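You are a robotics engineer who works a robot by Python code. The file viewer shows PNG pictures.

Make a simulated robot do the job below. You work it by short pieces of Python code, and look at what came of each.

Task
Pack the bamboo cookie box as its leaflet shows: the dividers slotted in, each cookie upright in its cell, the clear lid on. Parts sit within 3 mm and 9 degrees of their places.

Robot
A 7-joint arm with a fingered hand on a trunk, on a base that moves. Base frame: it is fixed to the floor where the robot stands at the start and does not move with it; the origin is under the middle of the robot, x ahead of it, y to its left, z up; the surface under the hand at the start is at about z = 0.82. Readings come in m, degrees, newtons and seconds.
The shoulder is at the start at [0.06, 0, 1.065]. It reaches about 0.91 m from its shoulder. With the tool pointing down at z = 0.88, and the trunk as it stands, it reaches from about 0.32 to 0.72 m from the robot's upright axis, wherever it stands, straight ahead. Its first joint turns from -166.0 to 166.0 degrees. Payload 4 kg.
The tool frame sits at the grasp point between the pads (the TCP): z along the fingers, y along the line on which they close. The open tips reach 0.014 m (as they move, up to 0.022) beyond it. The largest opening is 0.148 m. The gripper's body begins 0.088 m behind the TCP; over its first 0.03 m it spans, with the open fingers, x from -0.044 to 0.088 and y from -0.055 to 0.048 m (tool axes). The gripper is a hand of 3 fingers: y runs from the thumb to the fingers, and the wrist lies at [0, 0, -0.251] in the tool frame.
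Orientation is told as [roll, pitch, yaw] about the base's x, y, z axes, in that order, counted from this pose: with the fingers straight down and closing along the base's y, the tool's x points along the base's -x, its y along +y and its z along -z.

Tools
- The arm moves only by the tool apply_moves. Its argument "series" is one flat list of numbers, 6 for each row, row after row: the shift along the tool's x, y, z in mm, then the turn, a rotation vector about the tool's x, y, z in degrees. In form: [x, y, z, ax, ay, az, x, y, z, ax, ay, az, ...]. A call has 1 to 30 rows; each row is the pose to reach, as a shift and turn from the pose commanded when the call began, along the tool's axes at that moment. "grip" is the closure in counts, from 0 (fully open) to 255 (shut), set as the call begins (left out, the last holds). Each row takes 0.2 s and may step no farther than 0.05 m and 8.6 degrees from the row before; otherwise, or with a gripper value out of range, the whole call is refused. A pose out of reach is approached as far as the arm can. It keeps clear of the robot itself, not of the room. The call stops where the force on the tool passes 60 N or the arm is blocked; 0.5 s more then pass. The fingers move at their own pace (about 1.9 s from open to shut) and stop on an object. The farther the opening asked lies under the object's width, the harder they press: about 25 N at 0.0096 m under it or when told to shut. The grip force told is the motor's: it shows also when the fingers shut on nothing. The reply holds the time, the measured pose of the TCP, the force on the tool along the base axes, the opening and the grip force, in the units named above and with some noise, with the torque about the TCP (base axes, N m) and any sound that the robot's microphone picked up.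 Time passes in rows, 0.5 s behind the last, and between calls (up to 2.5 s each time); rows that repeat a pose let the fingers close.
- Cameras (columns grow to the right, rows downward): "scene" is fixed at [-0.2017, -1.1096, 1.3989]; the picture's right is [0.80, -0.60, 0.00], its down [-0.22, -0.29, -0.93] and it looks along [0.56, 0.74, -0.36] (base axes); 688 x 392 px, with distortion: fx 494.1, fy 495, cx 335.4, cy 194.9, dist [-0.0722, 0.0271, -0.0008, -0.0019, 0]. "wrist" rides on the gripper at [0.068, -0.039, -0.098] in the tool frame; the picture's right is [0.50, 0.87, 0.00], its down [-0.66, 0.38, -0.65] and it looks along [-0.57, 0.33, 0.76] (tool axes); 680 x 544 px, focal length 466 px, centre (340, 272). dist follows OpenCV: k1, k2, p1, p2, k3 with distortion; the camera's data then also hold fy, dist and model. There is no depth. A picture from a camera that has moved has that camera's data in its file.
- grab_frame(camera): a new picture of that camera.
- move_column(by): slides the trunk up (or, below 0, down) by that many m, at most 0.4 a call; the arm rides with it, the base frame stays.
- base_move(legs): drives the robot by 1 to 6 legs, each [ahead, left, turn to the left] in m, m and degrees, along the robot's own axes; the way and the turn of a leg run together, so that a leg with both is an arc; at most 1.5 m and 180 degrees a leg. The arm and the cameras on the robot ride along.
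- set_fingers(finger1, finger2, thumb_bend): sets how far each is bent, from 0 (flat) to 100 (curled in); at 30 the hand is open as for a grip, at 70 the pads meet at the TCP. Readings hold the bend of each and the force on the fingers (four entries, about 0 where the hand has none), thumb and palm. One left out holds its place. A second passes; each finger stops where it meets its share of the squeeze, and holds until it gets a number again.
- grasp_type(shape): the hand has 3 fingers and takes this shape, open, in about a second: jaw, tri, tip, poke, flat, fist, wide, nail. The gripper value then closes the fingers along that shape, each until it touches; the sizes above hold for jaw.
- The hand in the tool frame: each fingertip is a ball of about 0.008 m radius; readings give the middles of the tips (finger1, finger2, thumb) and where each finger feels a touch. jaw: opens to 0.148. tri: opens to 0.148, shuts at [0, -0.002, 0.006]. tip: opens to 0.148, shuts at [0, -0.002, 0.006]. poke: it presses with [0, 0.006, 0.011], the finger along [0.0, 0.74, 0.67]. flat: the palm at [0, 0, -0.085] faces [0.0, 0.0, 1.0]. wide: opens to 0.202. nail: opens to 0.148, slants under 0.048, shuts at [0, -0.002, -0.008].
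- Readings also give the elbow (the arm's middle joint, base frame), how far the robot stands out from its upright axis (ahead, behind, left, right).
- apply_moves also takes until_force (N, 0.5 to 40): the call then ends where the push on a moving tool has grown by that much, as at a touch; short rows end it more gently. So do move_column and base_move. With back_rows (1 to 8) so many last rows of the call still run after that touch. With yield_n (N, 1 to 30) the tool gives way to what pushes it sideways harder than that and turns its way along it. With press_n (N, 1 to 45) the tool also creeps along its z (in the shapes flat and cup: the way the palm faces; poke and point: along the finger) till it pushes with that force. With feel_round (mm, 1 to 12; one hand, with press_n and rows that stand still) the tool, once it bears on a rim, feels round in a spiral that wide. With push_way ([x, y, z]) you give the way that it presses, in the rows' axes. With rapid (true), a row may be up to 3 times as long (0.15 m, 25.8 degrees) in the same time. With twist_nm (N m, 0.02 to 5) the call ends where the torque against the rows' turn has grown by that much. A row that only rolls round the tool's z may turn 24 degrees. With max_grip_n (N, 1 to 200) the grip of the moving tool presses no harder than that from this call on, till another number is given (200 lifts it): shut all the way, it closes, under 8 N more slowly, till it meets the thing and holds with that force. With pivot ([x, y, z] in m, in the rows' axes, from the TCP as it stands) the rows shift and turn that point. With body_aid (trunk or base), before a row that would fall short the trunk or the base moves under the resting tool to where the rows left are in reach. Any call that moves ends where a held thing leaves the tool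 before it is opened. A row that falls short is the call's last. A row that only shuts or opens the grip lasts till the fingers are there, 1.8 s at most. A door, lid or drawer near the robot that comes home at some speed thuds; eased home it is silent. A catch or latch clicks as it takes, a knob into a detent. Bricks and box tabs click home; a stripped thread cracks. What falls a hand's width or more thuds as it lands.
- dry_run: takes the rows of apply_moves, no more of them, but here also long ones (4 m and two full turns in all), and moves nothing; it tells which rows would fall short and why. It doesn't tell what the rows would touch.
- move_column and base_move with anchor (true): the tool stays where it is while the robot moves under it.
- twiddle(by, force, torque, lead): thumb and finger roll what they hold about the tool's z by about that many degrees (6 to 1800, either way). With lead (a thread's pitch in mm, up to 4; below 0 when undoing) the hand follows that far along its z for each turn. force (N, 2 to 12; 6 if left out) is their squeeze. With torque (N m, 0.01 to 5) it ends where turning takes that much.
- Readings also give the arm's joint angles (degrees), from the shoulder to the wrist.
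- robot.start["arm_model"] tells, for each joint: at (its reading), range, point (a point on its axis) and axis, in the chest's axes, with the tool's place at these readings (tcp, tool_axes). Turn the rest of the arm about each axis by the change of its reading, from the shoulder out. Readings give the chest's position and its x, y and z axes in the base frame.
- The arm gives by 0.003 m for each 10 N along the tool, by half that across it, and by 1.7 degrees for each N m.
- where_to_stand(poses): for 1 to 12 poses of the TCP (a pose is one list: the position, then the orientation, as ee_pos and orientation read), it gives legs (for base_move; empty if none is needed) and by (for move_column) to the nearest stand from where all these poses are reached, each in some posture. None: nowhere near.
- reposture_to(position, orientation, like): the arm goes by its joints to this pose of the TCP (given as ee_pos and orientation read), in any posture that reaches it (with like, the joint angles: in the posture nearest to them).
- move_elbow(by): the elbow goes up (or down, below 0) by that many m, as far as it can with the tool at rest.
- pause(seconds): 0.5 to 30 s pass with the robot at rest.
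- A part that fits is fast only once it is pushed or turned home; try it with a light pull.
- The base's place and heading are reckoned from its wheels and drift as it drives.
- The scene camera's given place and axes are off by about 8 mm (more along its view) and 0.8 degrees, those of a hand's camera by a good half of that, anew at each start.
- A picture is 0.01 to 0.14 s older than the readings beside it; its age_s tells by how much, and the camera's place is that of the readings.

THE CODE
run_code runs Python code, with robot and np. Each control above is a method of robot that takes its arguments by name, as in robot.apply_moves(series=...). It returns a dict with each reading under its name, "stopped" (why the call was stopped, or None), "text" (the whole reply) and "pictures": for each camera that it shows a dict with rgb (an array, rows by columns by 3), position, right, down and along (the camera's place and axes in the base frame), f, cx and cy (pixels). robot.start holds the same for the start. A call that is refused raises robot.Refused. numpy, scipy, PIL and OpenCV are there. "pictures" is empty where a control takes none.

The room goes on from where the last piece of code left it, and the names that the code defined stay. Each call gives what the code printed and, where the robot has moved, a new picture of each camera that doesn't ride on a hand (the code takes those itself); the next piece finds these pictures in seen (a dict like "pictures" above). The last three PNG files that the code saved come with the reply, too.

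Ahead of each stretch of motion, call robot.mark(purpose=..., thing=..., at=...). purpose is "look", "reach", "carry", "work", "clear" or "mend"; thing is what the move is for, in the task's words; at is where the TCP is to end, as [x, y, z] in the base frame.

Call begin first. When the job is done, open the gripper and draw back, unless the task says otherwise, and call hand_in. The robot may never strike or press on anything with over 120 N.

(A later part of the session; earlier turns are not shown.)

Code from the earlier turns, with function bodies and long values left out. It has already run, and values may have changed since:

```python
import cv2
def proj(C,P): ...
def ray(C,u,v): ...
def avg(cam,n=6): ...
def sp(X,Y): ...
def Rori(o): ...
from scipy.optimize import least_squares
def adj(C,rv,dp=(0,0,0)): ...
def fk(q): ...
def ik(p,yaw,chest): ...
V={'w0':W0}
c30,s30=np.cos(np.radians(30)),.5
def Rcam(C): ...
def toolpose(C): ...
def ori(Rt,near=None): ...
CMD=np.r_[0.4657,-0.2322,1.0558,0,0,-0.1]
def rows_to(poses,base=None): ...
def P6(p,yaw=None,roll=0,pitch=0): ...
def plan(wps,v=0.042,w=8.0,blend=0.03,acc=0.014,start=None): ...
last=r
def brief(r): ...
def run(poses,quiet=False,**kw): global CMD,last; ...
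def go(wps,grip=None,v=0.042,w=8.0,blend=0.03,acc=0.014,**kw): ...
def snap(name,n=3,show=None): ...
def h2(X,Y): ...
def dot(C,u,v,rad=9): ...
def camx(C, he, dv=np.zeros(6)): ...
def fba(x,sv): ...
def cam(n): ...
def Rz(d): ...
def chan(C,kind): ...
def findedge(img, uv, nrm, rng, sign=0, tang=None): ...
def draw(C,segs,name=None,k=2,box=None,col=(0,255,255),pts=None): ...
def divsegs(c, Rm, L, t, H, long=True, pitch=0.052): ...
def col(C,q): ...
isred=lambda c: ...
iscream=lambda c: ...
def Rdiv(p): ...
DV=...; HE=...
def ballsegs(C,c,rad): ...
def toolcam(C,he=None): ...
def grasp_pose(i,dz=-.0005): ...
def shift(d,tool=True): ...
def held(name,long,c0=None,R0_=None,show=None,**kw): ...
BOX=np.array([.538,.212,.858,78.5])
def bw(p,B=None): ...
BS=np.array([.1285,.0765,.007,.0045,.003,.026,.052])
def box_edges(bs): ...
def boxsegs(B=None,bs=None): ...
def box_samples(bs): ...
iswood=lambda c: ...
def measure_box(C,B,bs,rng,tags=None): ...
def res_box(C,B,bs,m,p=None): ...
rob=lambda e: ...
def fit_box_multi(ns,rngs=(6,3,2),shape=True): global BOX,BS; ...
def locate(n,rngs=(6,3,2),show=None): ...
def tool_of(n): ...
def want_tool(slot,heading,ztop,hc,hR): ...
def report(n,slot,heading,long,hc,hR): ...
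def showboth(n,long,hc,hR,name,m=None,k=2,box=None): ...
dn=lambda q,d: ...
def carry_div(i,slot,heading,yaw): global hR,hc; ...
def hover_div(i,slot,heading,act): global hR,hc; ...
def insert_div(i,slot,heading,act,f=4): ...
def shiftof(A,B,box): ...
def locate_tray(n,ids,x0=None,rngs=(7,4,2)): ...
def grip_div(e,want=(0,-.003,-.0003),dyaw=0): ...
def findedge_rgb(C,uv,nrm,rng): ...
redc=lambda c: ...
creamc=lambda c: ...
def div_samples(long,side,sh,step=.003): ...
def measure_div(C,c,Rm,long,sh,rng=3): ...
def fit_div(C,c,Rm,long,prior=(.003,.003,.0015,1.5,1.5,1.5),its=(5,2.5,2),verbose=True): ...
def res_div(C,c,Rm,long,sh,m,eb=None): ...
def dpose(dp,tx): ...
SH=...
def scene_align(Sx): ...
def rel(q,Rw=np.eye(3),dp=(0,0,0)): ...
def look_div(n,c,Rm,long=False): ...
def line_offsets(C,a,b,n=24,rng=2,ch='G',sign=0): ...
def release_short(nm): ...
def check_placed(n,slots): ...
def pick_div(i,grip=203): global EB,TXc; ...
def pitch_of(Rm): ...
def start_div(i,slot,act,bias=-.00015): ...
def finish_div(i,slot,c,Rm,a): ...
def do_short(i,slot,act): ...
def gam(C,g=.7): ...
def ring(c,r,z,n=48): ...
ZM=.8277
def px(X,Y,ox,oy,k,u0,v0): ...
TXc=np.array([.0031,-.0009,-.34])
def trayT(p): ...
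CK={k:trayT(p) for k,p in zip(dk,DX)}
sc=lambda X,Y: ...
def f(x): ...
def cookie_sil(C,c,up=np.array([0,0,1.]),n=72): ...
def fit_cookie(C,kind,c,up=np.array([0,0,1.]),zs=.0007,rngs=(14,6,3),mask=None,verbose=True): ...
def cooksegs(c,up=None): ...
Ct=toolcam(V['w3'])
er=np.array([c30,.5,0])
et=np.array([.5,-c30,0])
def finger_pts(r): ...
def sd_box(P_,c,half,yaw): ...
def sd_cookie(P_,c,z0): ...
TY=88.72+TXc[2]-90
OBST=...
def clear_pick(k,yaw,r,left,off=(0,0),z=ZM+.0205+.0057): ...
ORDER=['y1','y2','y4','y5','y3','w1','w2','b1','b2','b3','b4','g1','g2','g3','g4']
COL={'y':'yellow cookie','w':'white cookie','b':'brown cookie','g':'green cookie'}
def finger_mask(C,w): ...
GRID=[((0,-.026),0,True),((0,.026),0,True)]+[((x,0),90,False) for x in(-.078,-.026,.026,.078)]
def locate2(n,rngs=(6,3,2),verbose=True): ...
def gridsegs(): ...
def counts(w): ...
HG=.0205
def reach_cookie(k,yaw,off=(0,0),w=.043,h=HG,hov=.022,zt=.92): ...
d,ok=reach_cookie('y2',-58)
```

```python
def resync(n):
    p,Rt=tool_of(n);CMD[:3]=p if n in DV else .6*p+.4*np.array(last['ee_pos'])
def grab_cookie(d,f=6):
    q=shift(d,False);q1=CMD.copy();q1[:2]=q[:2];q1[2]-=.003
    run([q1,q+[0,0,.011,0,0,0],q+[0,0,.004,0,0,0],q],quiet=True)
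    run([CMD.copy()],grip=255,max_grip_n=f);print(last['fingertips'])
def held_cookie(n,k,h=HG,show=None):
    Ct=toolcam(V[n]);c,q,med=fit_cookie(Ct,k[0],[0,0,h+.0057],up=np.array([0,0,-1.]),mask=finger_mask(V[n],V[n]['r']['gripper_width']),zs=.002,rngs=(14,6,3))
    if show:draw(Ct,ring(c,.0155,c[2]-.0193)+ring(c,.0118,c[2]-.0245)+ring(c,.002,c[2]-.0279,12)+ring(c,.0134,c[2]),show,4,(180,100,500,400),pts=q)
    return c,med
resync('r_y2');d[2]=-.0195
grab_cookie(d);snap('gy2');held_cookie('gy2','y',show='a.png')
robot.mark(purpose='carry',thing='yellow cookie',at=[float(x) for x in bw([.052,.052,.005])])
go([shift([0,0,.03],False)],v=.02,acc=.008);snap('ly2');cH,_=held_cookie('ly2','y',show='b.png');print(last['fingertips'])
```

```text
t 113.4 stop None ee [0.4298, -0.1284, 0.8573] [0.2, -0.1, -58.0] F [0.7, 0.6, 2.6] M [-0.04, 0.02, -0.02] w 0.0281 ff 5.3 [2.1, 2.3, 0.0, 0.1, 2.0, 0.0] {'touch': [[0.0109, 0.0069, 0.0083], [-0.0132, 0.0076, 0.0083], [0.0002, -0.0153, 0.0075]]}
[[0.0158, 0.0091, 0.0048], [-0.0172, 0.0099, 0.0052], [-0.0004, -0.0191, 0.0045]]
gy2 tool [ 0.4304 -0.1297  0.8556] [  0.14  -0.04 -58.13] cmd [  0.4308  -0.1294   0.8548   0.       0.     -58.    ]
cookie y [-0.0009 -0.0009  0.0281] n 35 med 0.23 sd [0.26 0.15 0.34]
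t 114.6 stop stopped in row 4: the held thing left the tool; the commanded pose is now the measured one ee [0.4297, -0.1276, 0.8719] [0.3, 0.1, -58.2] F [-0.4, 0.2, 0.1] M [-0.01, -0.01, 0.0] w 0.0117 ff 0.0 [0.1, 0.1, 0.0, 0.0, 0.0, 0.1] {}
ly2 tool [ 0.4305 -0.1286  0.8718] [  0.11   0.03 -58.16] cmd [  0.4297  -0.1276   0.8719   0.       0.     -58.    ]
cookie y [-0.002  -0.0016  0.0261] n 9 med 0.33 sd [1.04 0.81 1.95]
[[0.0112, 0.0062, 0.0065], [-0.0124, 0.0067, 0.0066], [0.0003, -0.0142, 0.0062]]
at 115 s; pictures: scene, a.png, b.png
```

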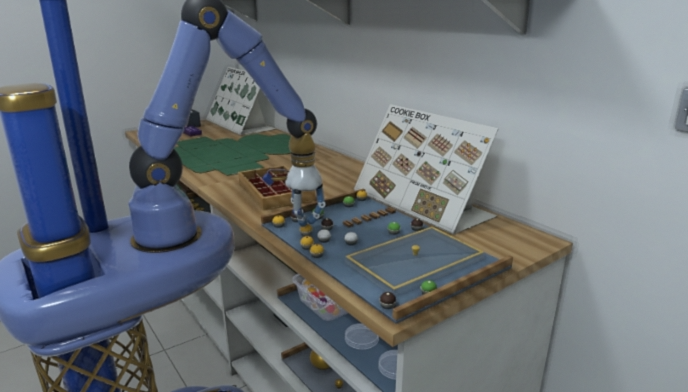

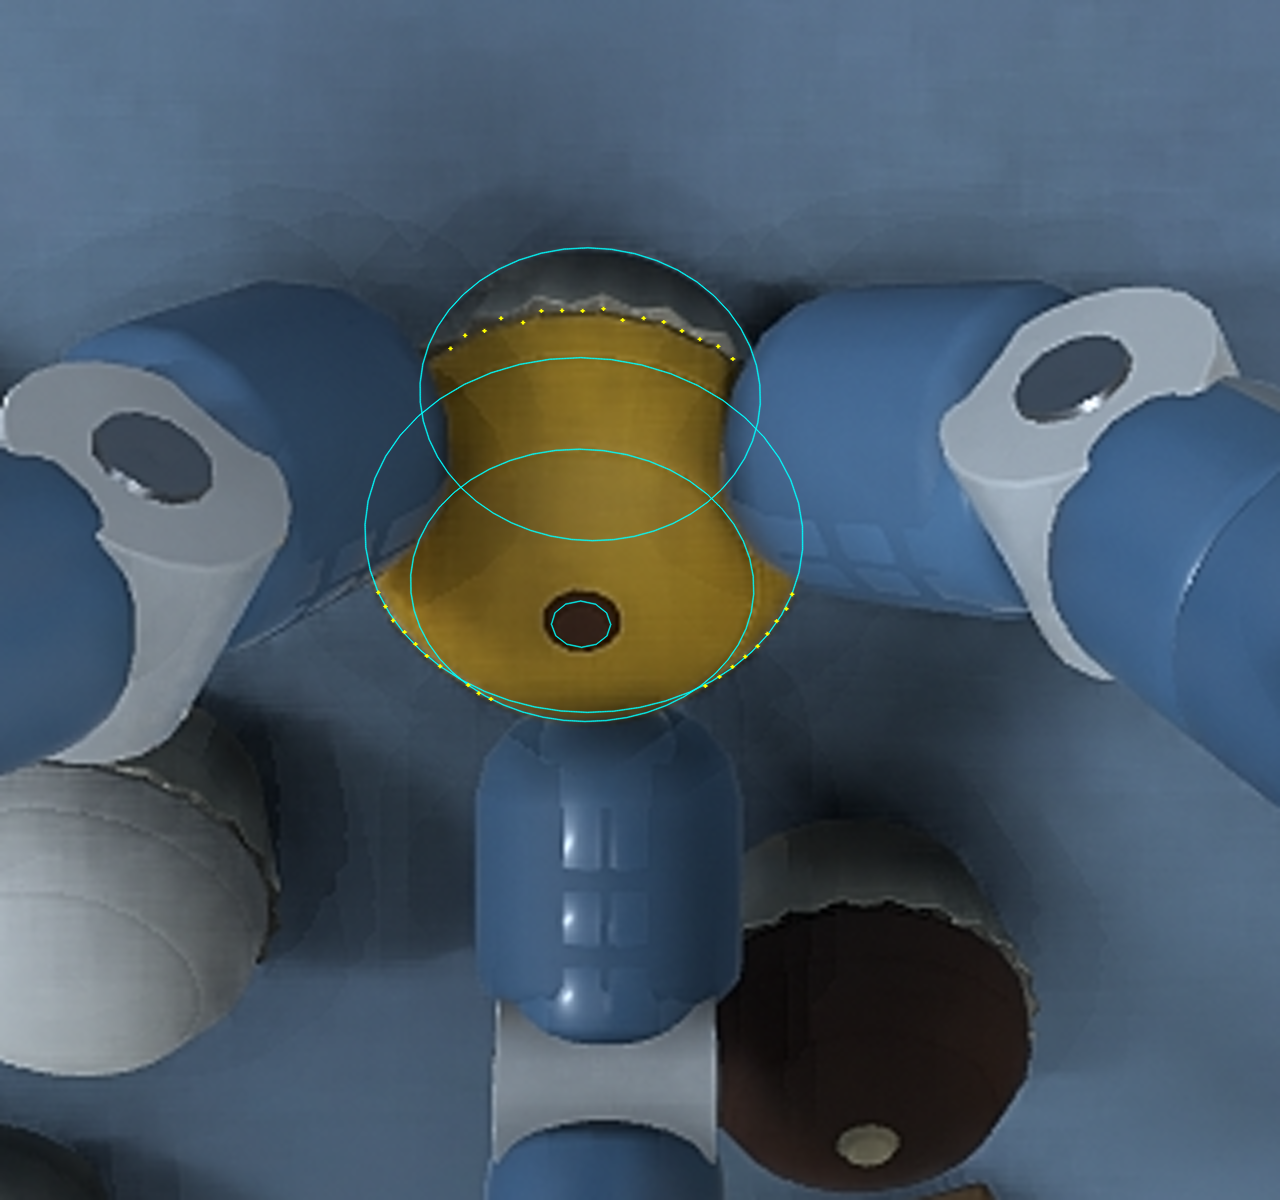

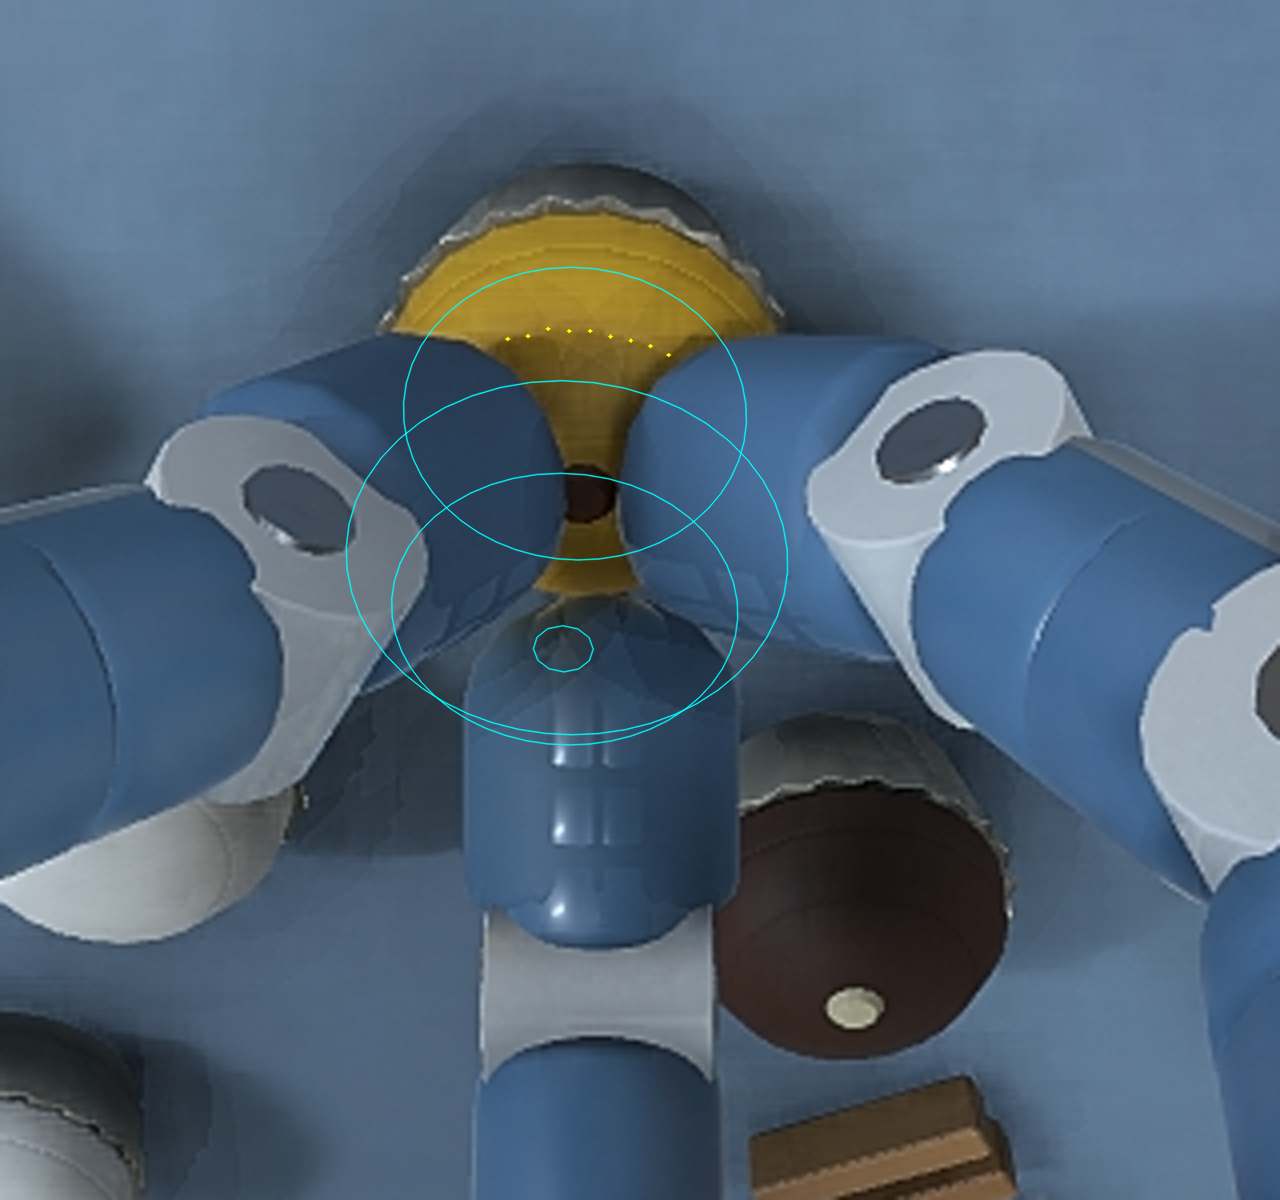

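```python
HG=.0175
CMD[:3]=[.4302,-.1282,.8718]
G=P6([.4313,-.1295,ZM+HG+.0057]);robot.mark(purpose='mend',thing='yellow cookie',at=[float(x) for x in G[:3]])
run([G+[0,0,z,0,0,0] for z in (.021,.020,.016,.010,.004,0)],grip=counts(.043),quiet=True)
snap('g2y2');cH,_=held_cookie('g2y2','y',h=HG)
if abs(cH[2]-HG-.0057)>.0015 or np.abs(cH[:2]).max()>.002: print('off')
else:
    run([CMD.copy()],grip=255,max_grip_n=6);print(last['fingertips']);snap('g3y2');held_cookie('g3y2','y',h=HG,show='a.png')
    robot.mark(purpose='carry',thing='yellow cookie',at=[float(x) for x in bw([.052,.052,.005])])
    go([shift([0,0,.03],False)],v=.02,acc=.008);snap('ly2');cH,_=held_cookie('ly2','y',h=HG,show='b.png');print(last['fingertips'])
```

```text
g2y2 tool [ 0.4314 -0.1301  0.8501] [  0.16   0.07 -58.2 ] cmd [  0.4313  -0.1295   0.8509   0.       0.     -58.    ]
cookie y [-0.     -0.002   0.0226] n 58 med 0.26 sd [0.19 0.11 0.23]
off
at 116 s; pictures: scene
```

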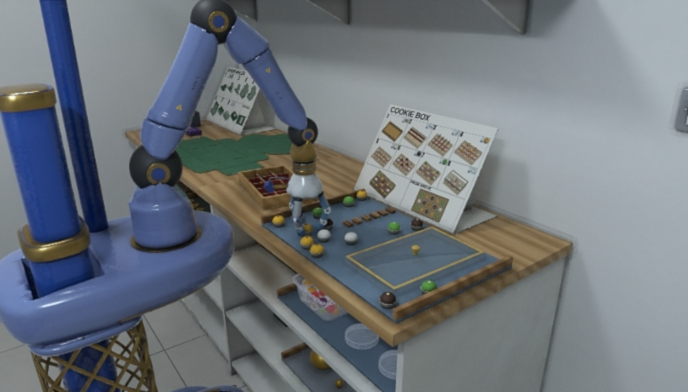

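```python
q=shift([0,-.0018,0]);run([q,q,q,q,q],grip=255,max_grip_n=6);print(last['fingertips']);snap('g3y2');held_cookie('g3y2','y',h=HG,show='a.png')
robot.mark(purpose='carry',thing='yellow cookie',at=[float(x) for x in bw([.052,.052,.005])])
if last['finger_force']>3:
    go([shift([0,0,.03],False)],v=.02,acc=.008);snap('ly2');cH,_=held_cookie('ly2','y',h=HG,show='b.png');print(last['fingertips'])
```

```text
t 117.6 stop None ee [0.4295, -0.1293, 0.8512] [0.3, 0.1, -58.2] F [0.3, 0.3, -1.0] M [-0.01, 0.0, 0.04] w 0.0287 ff 5.9 [5.1, 5.1, 0.0, 0.0, 5.3, 0.1] {'touch': [[0.013, 0.0075, 0.0071], [-0.0153, 0.0069, 0.0068], [-0.0002, -0.016, 0.0079]]}
[[0.0176, 0.0102, 0.0055], [-0.0204, 0.011, 0.005], [0.0003, -0.0223, 0.0065]]
g3y2 tool [ 0.4305 -0.1308  0.8501] [  0.08  -0.01 -58.19] cmd [  0.4298  -0.1305   0.8509   0.       0.     -58.    ]
cookie y [-0.0007 -0.      0.0222] n 34 med 0.21 sd [0.24 0.13 0.28]
t 118.8 stop None ee [0.4305, -0.1309, 0.8818] [0.3, 0.0, -58.0] F [0.7, 0.1, 0.1] M [-0.01, -0.02, 0.0] w 0.0299 ff 4.4 [3.6, 3.7, 0.0, 0.1, 3.4, 0.0] {'touch': [[0.013, 0.0087, 0.0066], [-0.0152, 0.0083, 0.0069], [0.0005, -0.0158, 0.0074]]}
ly2 tool [ 0.4297 -0.1314  0.8805] [  0.08   0.06 -58.18] cmd [  0.4298  -0.1305   0.8809   0.       0.     -58.    ]
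cookie y [-0.0007 -0.0001  0.0221] n 36 med 0.23 sd [0.24 0.14 0.28]
[[0.019, 0.0105, 0.0059], [-0.0203, 0.0111, 0.0058], [0.0003, -0.0223, 0.0065]]
at 119 s; pictures: scene, a.png, b.png
```

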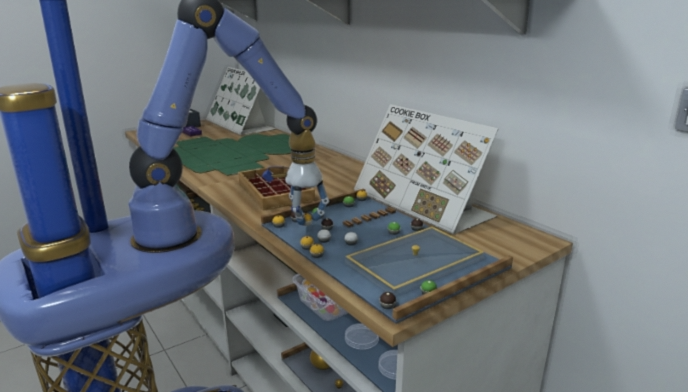

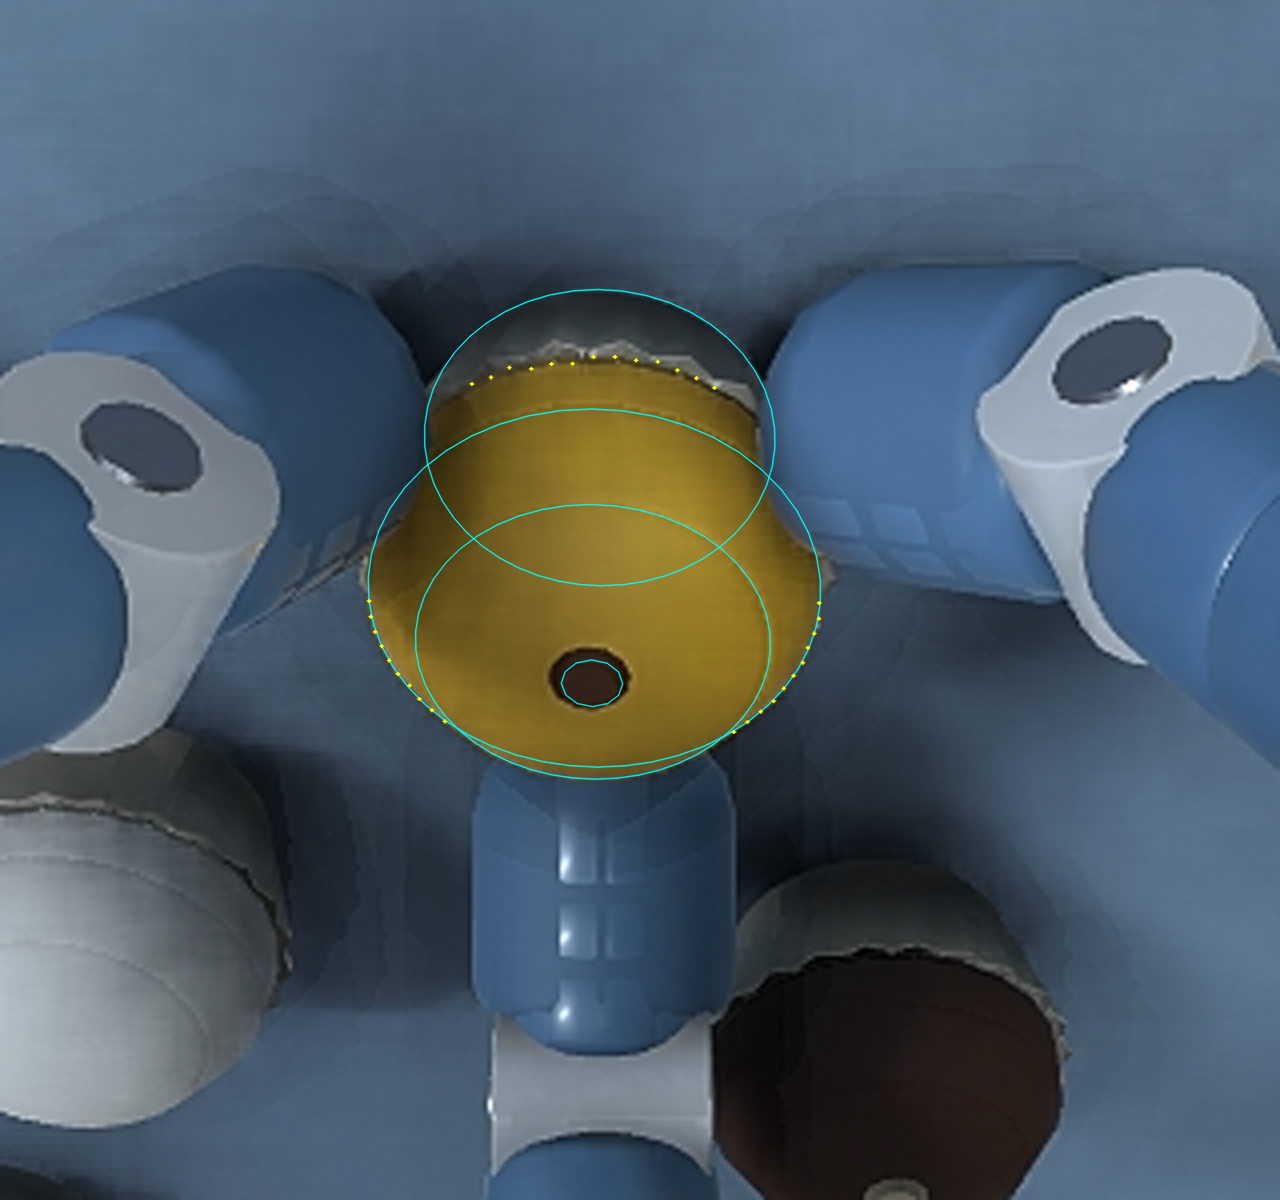

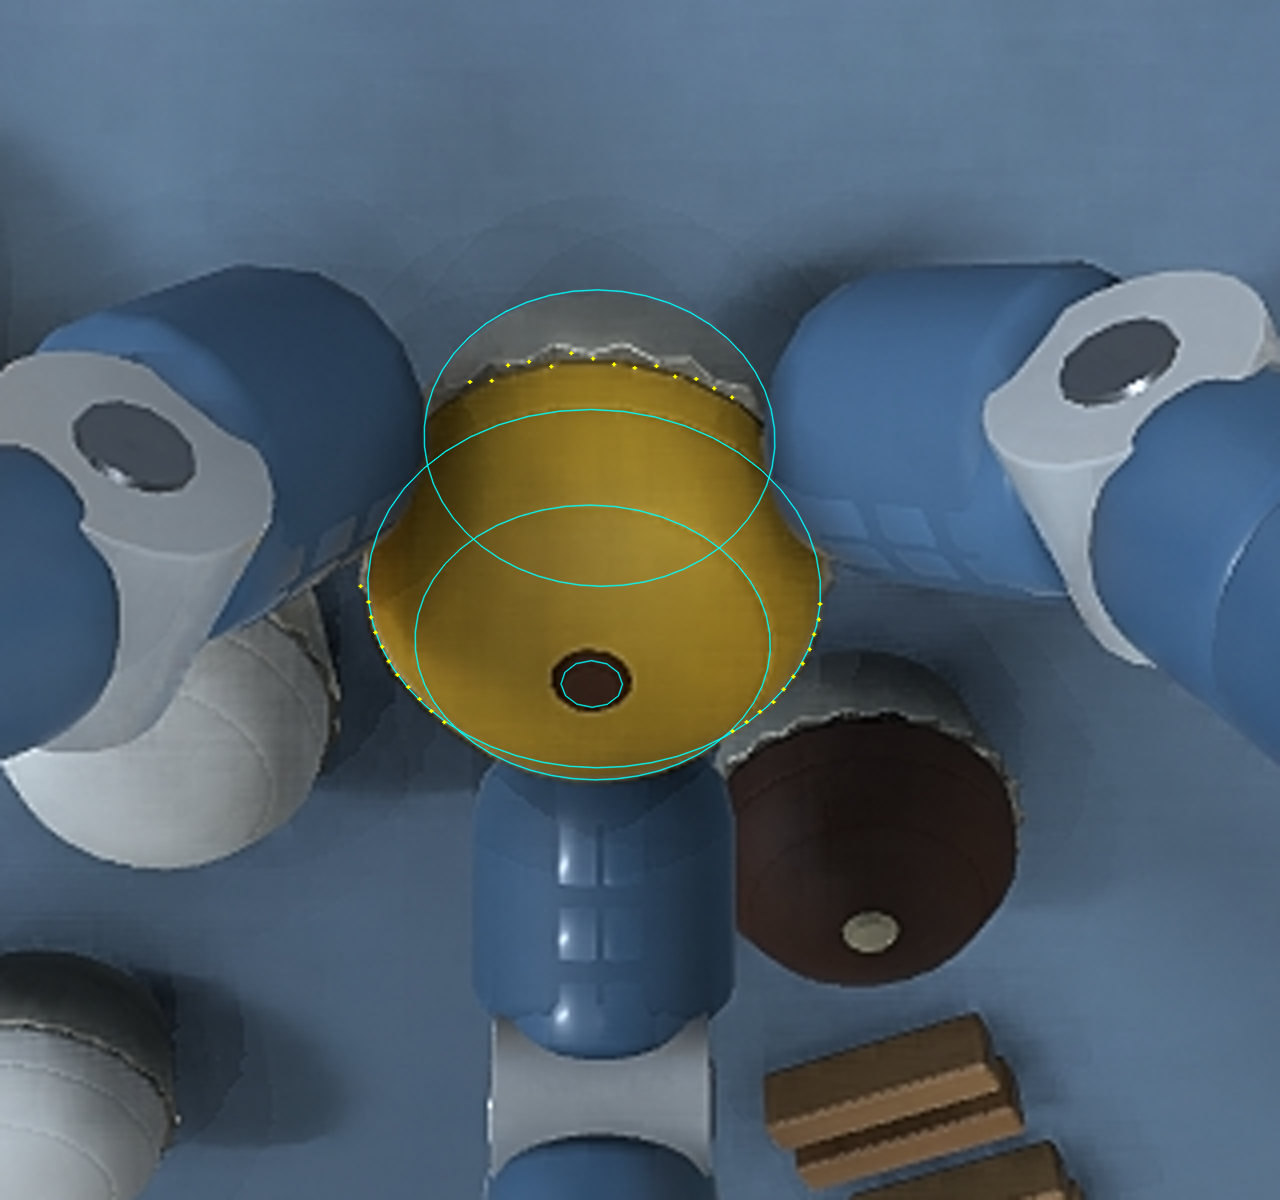

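```python
ZF=BOX[2]-.034
def carry_cookie(k,cell,yaw,tipz=.033,lift=True,zt=.915):
    G=P6([*bw([cell[0],cell[1],0])[:2],ZF+tipz+.0058],yaw);robot.mark(purpose='carry',thing=COL[k[0]],at=[float(x) for x in G[:3]])
    b=CMD.copy();b[2]=zt;b[:2]+=(G[:2]-b[:2])*.08;c=G.copy();c[2]=zt;c[:2]+=(b[:2]-c[:2])*.03
    wp=([shift([0,0,.022],False)] if lift else [])+[b,c,G+[0,0,.014,0,0,0]]
    r=run(plan(wp,blend=[.01,.04,.03][-(len(wp)-1):],acc=.011),quiet=True)
    if r['stopped']:brief(r);return None
    n='c_'+k;snap(n);locate2(n);cH,med=held_cookie(n,k);p,Rt=tool_of(n);cw=p+Rt@cH
    print('w',last['gripper_width'],'ff',last['finger forces'],'over cell',(Rz(BOX[3]).T@(cw-bw([cell[0],cell[1],-.034]))*1000).round(1))
    draw(cam(n),boxsegs()+gridsegs()+cooksegs(cw),'b.png',2)
    if med>.8 or last['finger_force']<2:return None
    resync(n);return np.r_[G[:2]-cw[:2],G[2]-p[2]]
RES={}
def drop_cookie(k,cell,d,wo=.037):
    q=shift(d,False);q1=CMD.copy();q1[:2]=q[:2];q1[2]-=.003
    r=run([q1,q+[0,0,.005,0,0,0],q+[0,0,.0015,0,0,0],q],until_force=3)
    if r['stopped']:return False
    robot.mark(purpose='clear',thing=COL[k[0]],at=[float(CMD[0]),float(CMD[1]),float(CMD[2]+.03)])
    run([CMD.copy()],grip=counts(wo))
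    go([shift([0,0,.028],False)],v=.02,acc=.01,quiet=True)
    return check_cookie(k,cell,'d_'+k)
def check_cookie(k,cell,n,take=True):
    if take:snap(n);locate2(n)
    c0=bw([cell[0],cell[1],-.034]);c,q,med=fit_cookie(cam(n),k[0],c0,mask=finger_mask(V[n],V[n]['r']['gripper_width']),zs=.0004,rngs=(20,8,3))
    e=Rz(BOX[3]).T@(c-c0)*1000;RES[k]=e;print('==>',k,cell,'off',e.round(1))
    draw(cam(n),boxsegs()+gridsegs()+cooksegs(c),'c.png',2,pts=q)
    if take:resync(n)
    return med<.8 and np.hypot(e[0],e[1])<2.2
d=carry_cookie('y2',(.052,.052),-41.6,lift=False)
if d is not None: print(drop_cookie('y2',(.052,.052),d))
```

```text
c_y2 tool [0.4983 0.2718 0.8773] [  0.02  -0.23 -42.03] cmd [  0.4979   0.2736   0.8774   0.       0.     -41.6   ]
locate c_y2 137 191 [-0.09  0.    0.02] [-0.29 -0.05  0.5 ]
cookie y [-0.001   0.      0.0222] n 35 med 0.26 sd [0.24 0.14 0.28]
w 0.0295 ff [4.9, 5.1, 0.1, 0.0, 4.9, 0.0] over cell [-2.3 -1.5 31. ]
t 123.4 stop None ee [0.4982, 0.2753, 0.864] [0.2, -0.3, -41.9] F [0.2, -0.3, 0.8] M [0.03, 0.0, 0.0] w 0.0306 ff 4.1 [3.4, 3.7, 0.1, 0.0, 3.4, 0.0] {'touch': [[0.0129, 0.0081, 0.0071], [-0.015, 0.0073, 0.0072], [-0.0003, -0.0161, 0.0073]]}
t 124.6 stop None ee [0.4983, 0.2753, 0.8641] [0.2, -0.3, -41.9] F [0.3, 0.4, 0.1] M [-0.01, -0.01, -0.03] w 0.0366 ff 0.0 [0.0, 0.0, 0.0, 0.0, 0.1, 0.0] {}
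d_y2 tool [0.4967 0.2746 0.8909] [  0.14  -0.18 -41.96] cmd [  0.4971   0.2744   0.8914   0.       0.     -41.6   ]
locate d_y2 166 210 [-0.11 -0.06 -0.05] [1.37 0.53 0.94]
cookie y [0.4998 0.2725 0.8251] n 74 med 0.23 sd [0.19 0.07 0.29]
==> y2 (0.052, 0.052) off [-0.7 -2.1  0.5]
False
at 126 s; pictures: scene, b.png, c.png
```

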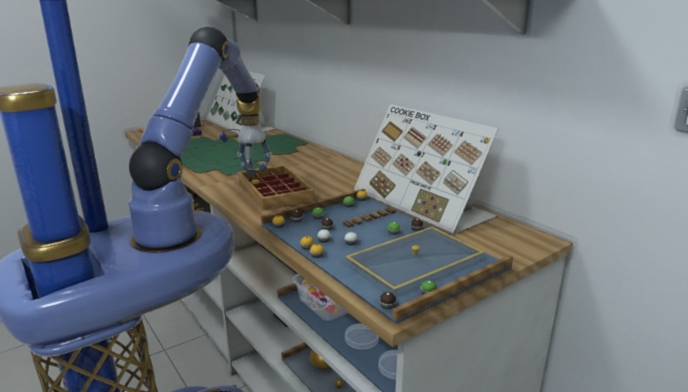

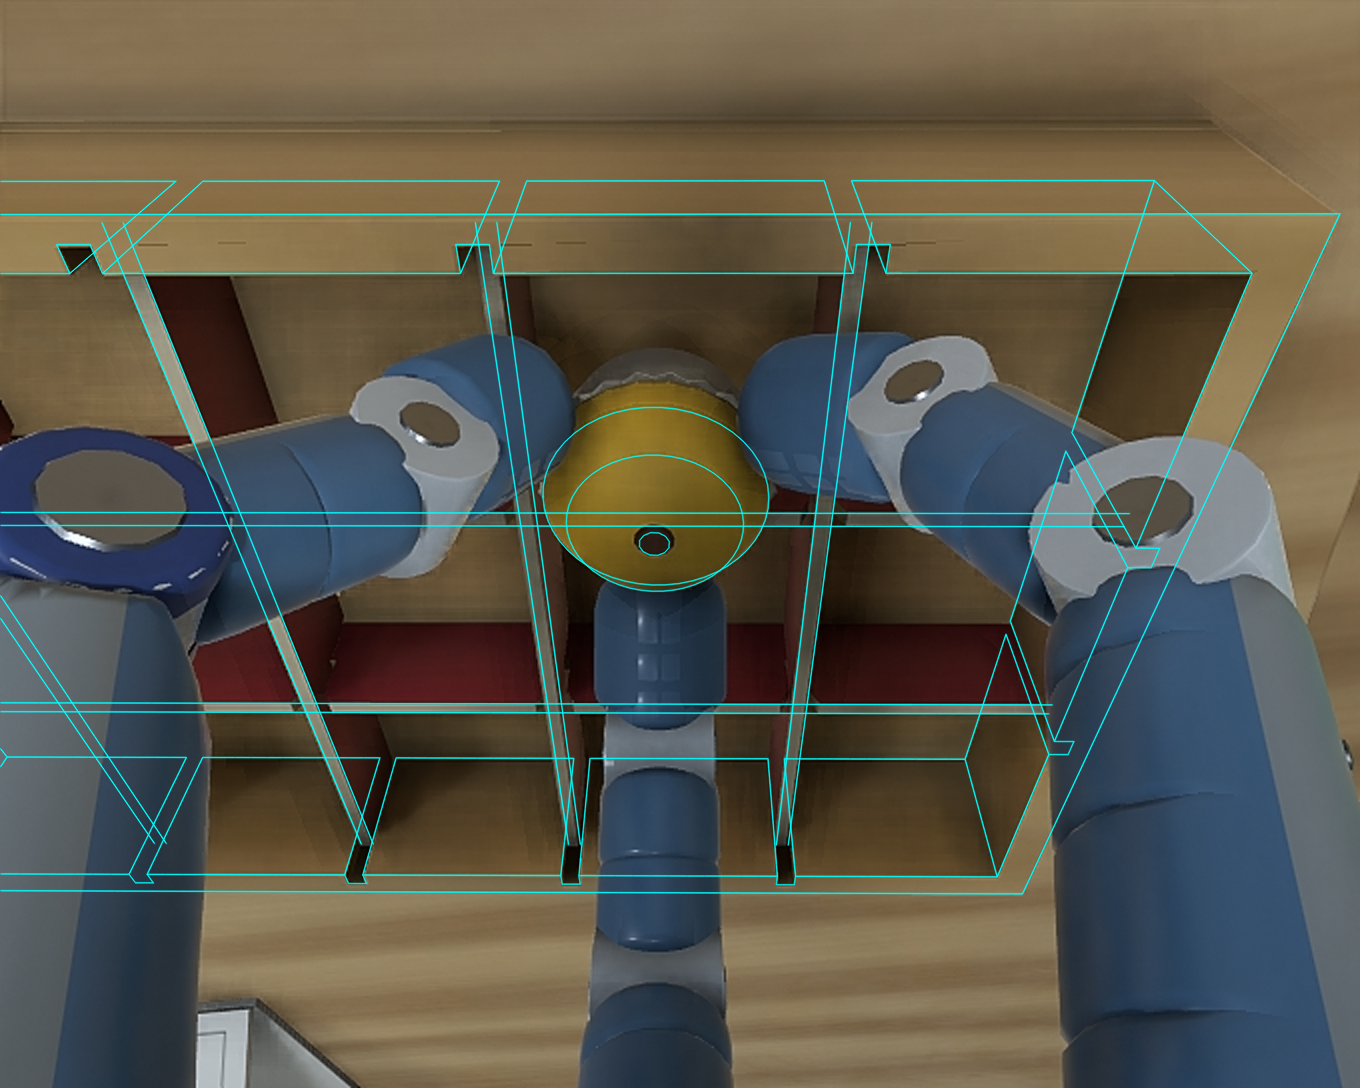

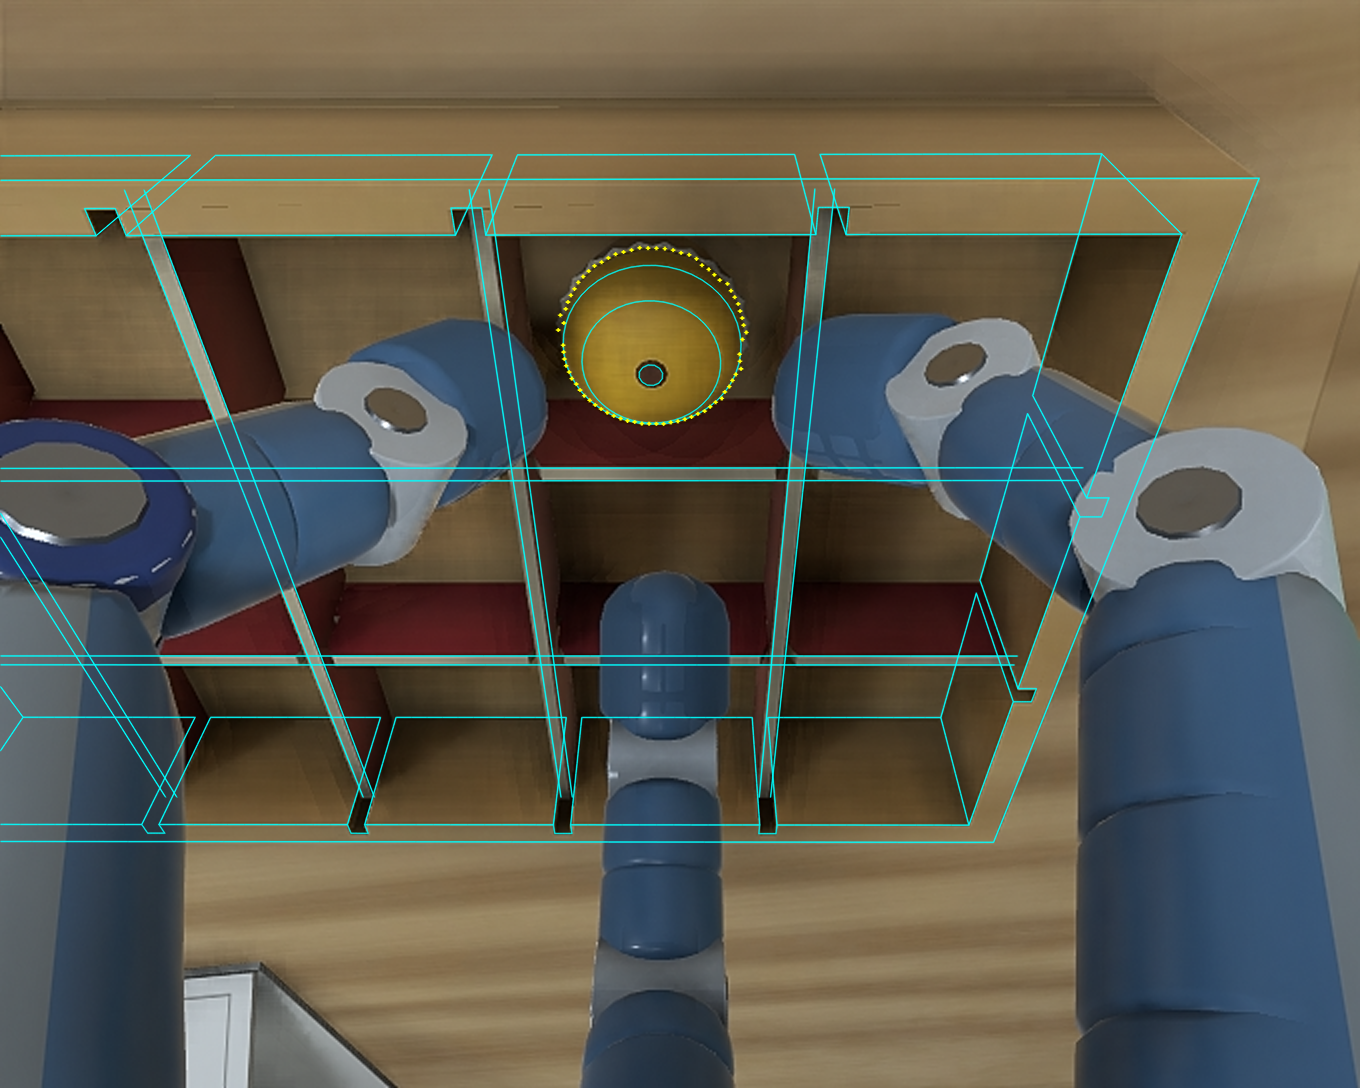

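```python
def reach_cookie(k,yaw,off=(0,0),w=.043,h=None,hov=.024,zt=.92):
    h=HG if h is None else h
    G=P6([*(CK[k]+off),ZM+h+.0057],yaw);robot.mark(purpose='reach',thing=COL[k[0]],at=[float(x) for x in G[:3]])
    a=CMD.copy();a[2]=max(zt,a[2]);a[:2]+=(G[:2]-a[:2])*.08;b=G.copy();b[2]=zt;b[:2]+=(a[:2]-b[:2])*.03
    run(plan([a,b,G+[0,0,hov,0,0,0]],blend=[.04,.035]),grip=counts(w),quiet=True)
    n='r_'+k;snap(n);Cc=cam(n)
    c,q,med=fit_cookie(Cc,k[0],[*CK[k],ZM],mask=finger_mask(V[n],w),zs=.001,rngs=(22,8,3));p,Rt=tool_of(n)
    print('moved by',((c[:2]-CK[k])*1000).round(1),'in tool',(Rt.T@(c-p)*1000).round(1))
    draw(Cc,cooksegs(c),'a.png',2,pts=q);resync(n)
    d=np.r_[c[:2]+off-p[:2],c[2]-.0004+h+.0057-p[2]]
    return d,(med<.8 and len(q)>25 and np.abs(d[:2]).max()<.006)
def carry_cookie(k,cell,yaw,tipz=.033,lift=True,zt=.915,above=.003):
    G=P6([*bw([cell[0],cell[1],0])[:2],ZF+tipz+.0058],yaw);robot.mark(purpose='carry',thing=COL[k[0]],at=[float(x) for x in G[:3]])
    b=CMD.copy();b[2]=zt;b[:2]+=(G[:2]-b[:2])*.08;c=G.copy();c[2]=zt;c[:2]+=(b[:2]-c[:2])*.02
    wp=([shift([0,0,.025],False)] if lift else [])+[b,c,G+[0,0,above,0,0,0]]
    r=run(plan(wp,blend=[.01,.04,.025][-(len(wp)-1):],acc=.010),quiet=True)
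    if r['stopped']:brief(r);return None
    n='c_'+k;snap(n);locate2(n);cH,med=held_cookie(n,k);p,Rt=tool_of(n);cw=p+Rt@cH
    print('w',last['gripper_width'],'ff',last['finger forces'],'over cell',(Rz(BOX[3]).T@(cw-bw([cell[0],cell[1],-.034]))*1000).round(1))
    draw(cam(n),boxsegs()+gridsegs()+cooksegs(cw),'b.png',2)
    if med>.8 or last['finger_force']<2:return None
    resync(n);return np.r_[G[:2]-cw[:2],G[2]-p[2]],cH
def drop_cookie(k,cell,dc,wo=.037):
    d,cH=dc;q=shift(d,False);q1=q.copy();q1[2]=(q[2]+CMD[2])/2
    r=run([q1,q],until_force=3,quiet=True)
    if r['stopped']:brief(r);return False
    n='e_'+k;snap(n,2);locate2(n,verbose=False);p,Rt=tool_of(n);e=Rz(BOX[3]).T@(p+Rt@cH-bw([cell[0],cell[1],-.034]))*1000;print('at release',e.round(1),last['force'],last['finger forces'])
    robot.mark(purpose='clear',thing=COL[k[0]],at=[float(CMD[0]),float(CMD[1]),float(CMD[2]+.03)])
    run([CMD.copy()],grip=counts(wo),quiet=True)
    go([shift([0,0,.028],False)],v=.02,acc=.01,quiet=True)
    ok=check_cookie(k,cell,'d_'+k);dd=np.r_[(RES[k]-e)[:2],0];print('fall shift in tool',(Rt.T@Rz(BOX[3])@dd).round(1));return ok
def do_cookie(k,pyaw,cell,yaw,tipz=.033,**kw):
    d,ok=reach_cookie(k,pyaw,**kw)
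    if not ok:print('look',d);return False
    grab_cookie(d)
    if min(np.array(last['finger forces'])[[0,1,4]])<2.5 or last['gripper_width']<.027 or np.hypot(*last['fingertips'][2][:2])<.020:print('grip?');return False
    dc=carry_cookie(k,cell,yaw,tipz)
    if dc is None:return False
    return drop_cookie(k,cell,dc)
print(do_cookie('y4',-68,(0,0),-56.6,tipz=.0325))
```

```text
r_y4 tool [ 0.3912 -0.1937  0.8736] [  0.06   0.16 -68.06] cmd [  0.3942  -0.1935   0.8749   0.       0.     -68.    ]
cookie y [ 0.3909 -0.1951  0.8287] n 76 med 0.23 sd [0.17 0.16 0.3 ]
moved by [-3.4 -1.6] in tool [-1.3 -0.9 44.8]
t 131.2 stop None ee [0.3931, -0.1955, 0.8528] [0.1, 0.1, -68.0] F [-0.4, 0.4, -0.5] M [0.03, 0.03, 0.0] w 0.0292 ff 6.4 [4.7, 4.0, 0.0, 0.0, 4.1, 0.1] {'touch': [[0.0131, 0.0081, 0.0074], [-0.0142, 0.0083, 0.0079], [0.0002, -0.0173, 0.0071]]}
[[0.0187, 0.0118, 0.0056], [-0.0202, 0.0114, 0.0045], [-0.0001, -0.0218, 0.0054]]
c_y4 tool [0.5411 0.2131 0.8655] [  0.02  -0.11 -56.75] cmd [  0.5383   0.2122   0.8659   0.       0.     -56.6   ]
locate c_y4 58 224 [-0.05  0.05 -0.13] [0.43 0.03 1.55]
cookie y [-0.0012 -0.0003  0.0248] n 35 med 0.27 sd [0.26 0.15 0.32]
w 0.0287 ff [4.1, 4.0, 0.0, 0.0, 4.3, 0.0] over cell [ 0.4 -3.6 17.7]
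e_y4 tool [0.5379 0.2123 0.8612] [  0.07  -0.16 -56.72] cmd [  0.5379   0.2135   0.8629   0.       0.     -56.6   ]
at release [-0.3 -0.5 13.5] [0.2, 0.8, -0.3] [4.1, 3.9, 0.1, 0.0, 4.3, 0.0]
d_y4 tool [0.5357 0.2119 0.8918] [  0.13  -0.05 -56.72] cmd [  0.5379   0.2135   0.8909   0.       0.     -56.6   ]
locate d_y4 72 254 [-0.06  0.08 -0.12] [2.24 0.16 0.05]
cookie y [0.5376 0.2164 0.8252] n 64 med 0.24 sd [0.17 0.11 0.3 ]
==> y4 (0, 0) off [3.9 1.6 0.5]
fall shift in tool [ 4.4  1.5 -0. ]
False
at 138 s; pictures: scene, a.png, b.png, c.png
```

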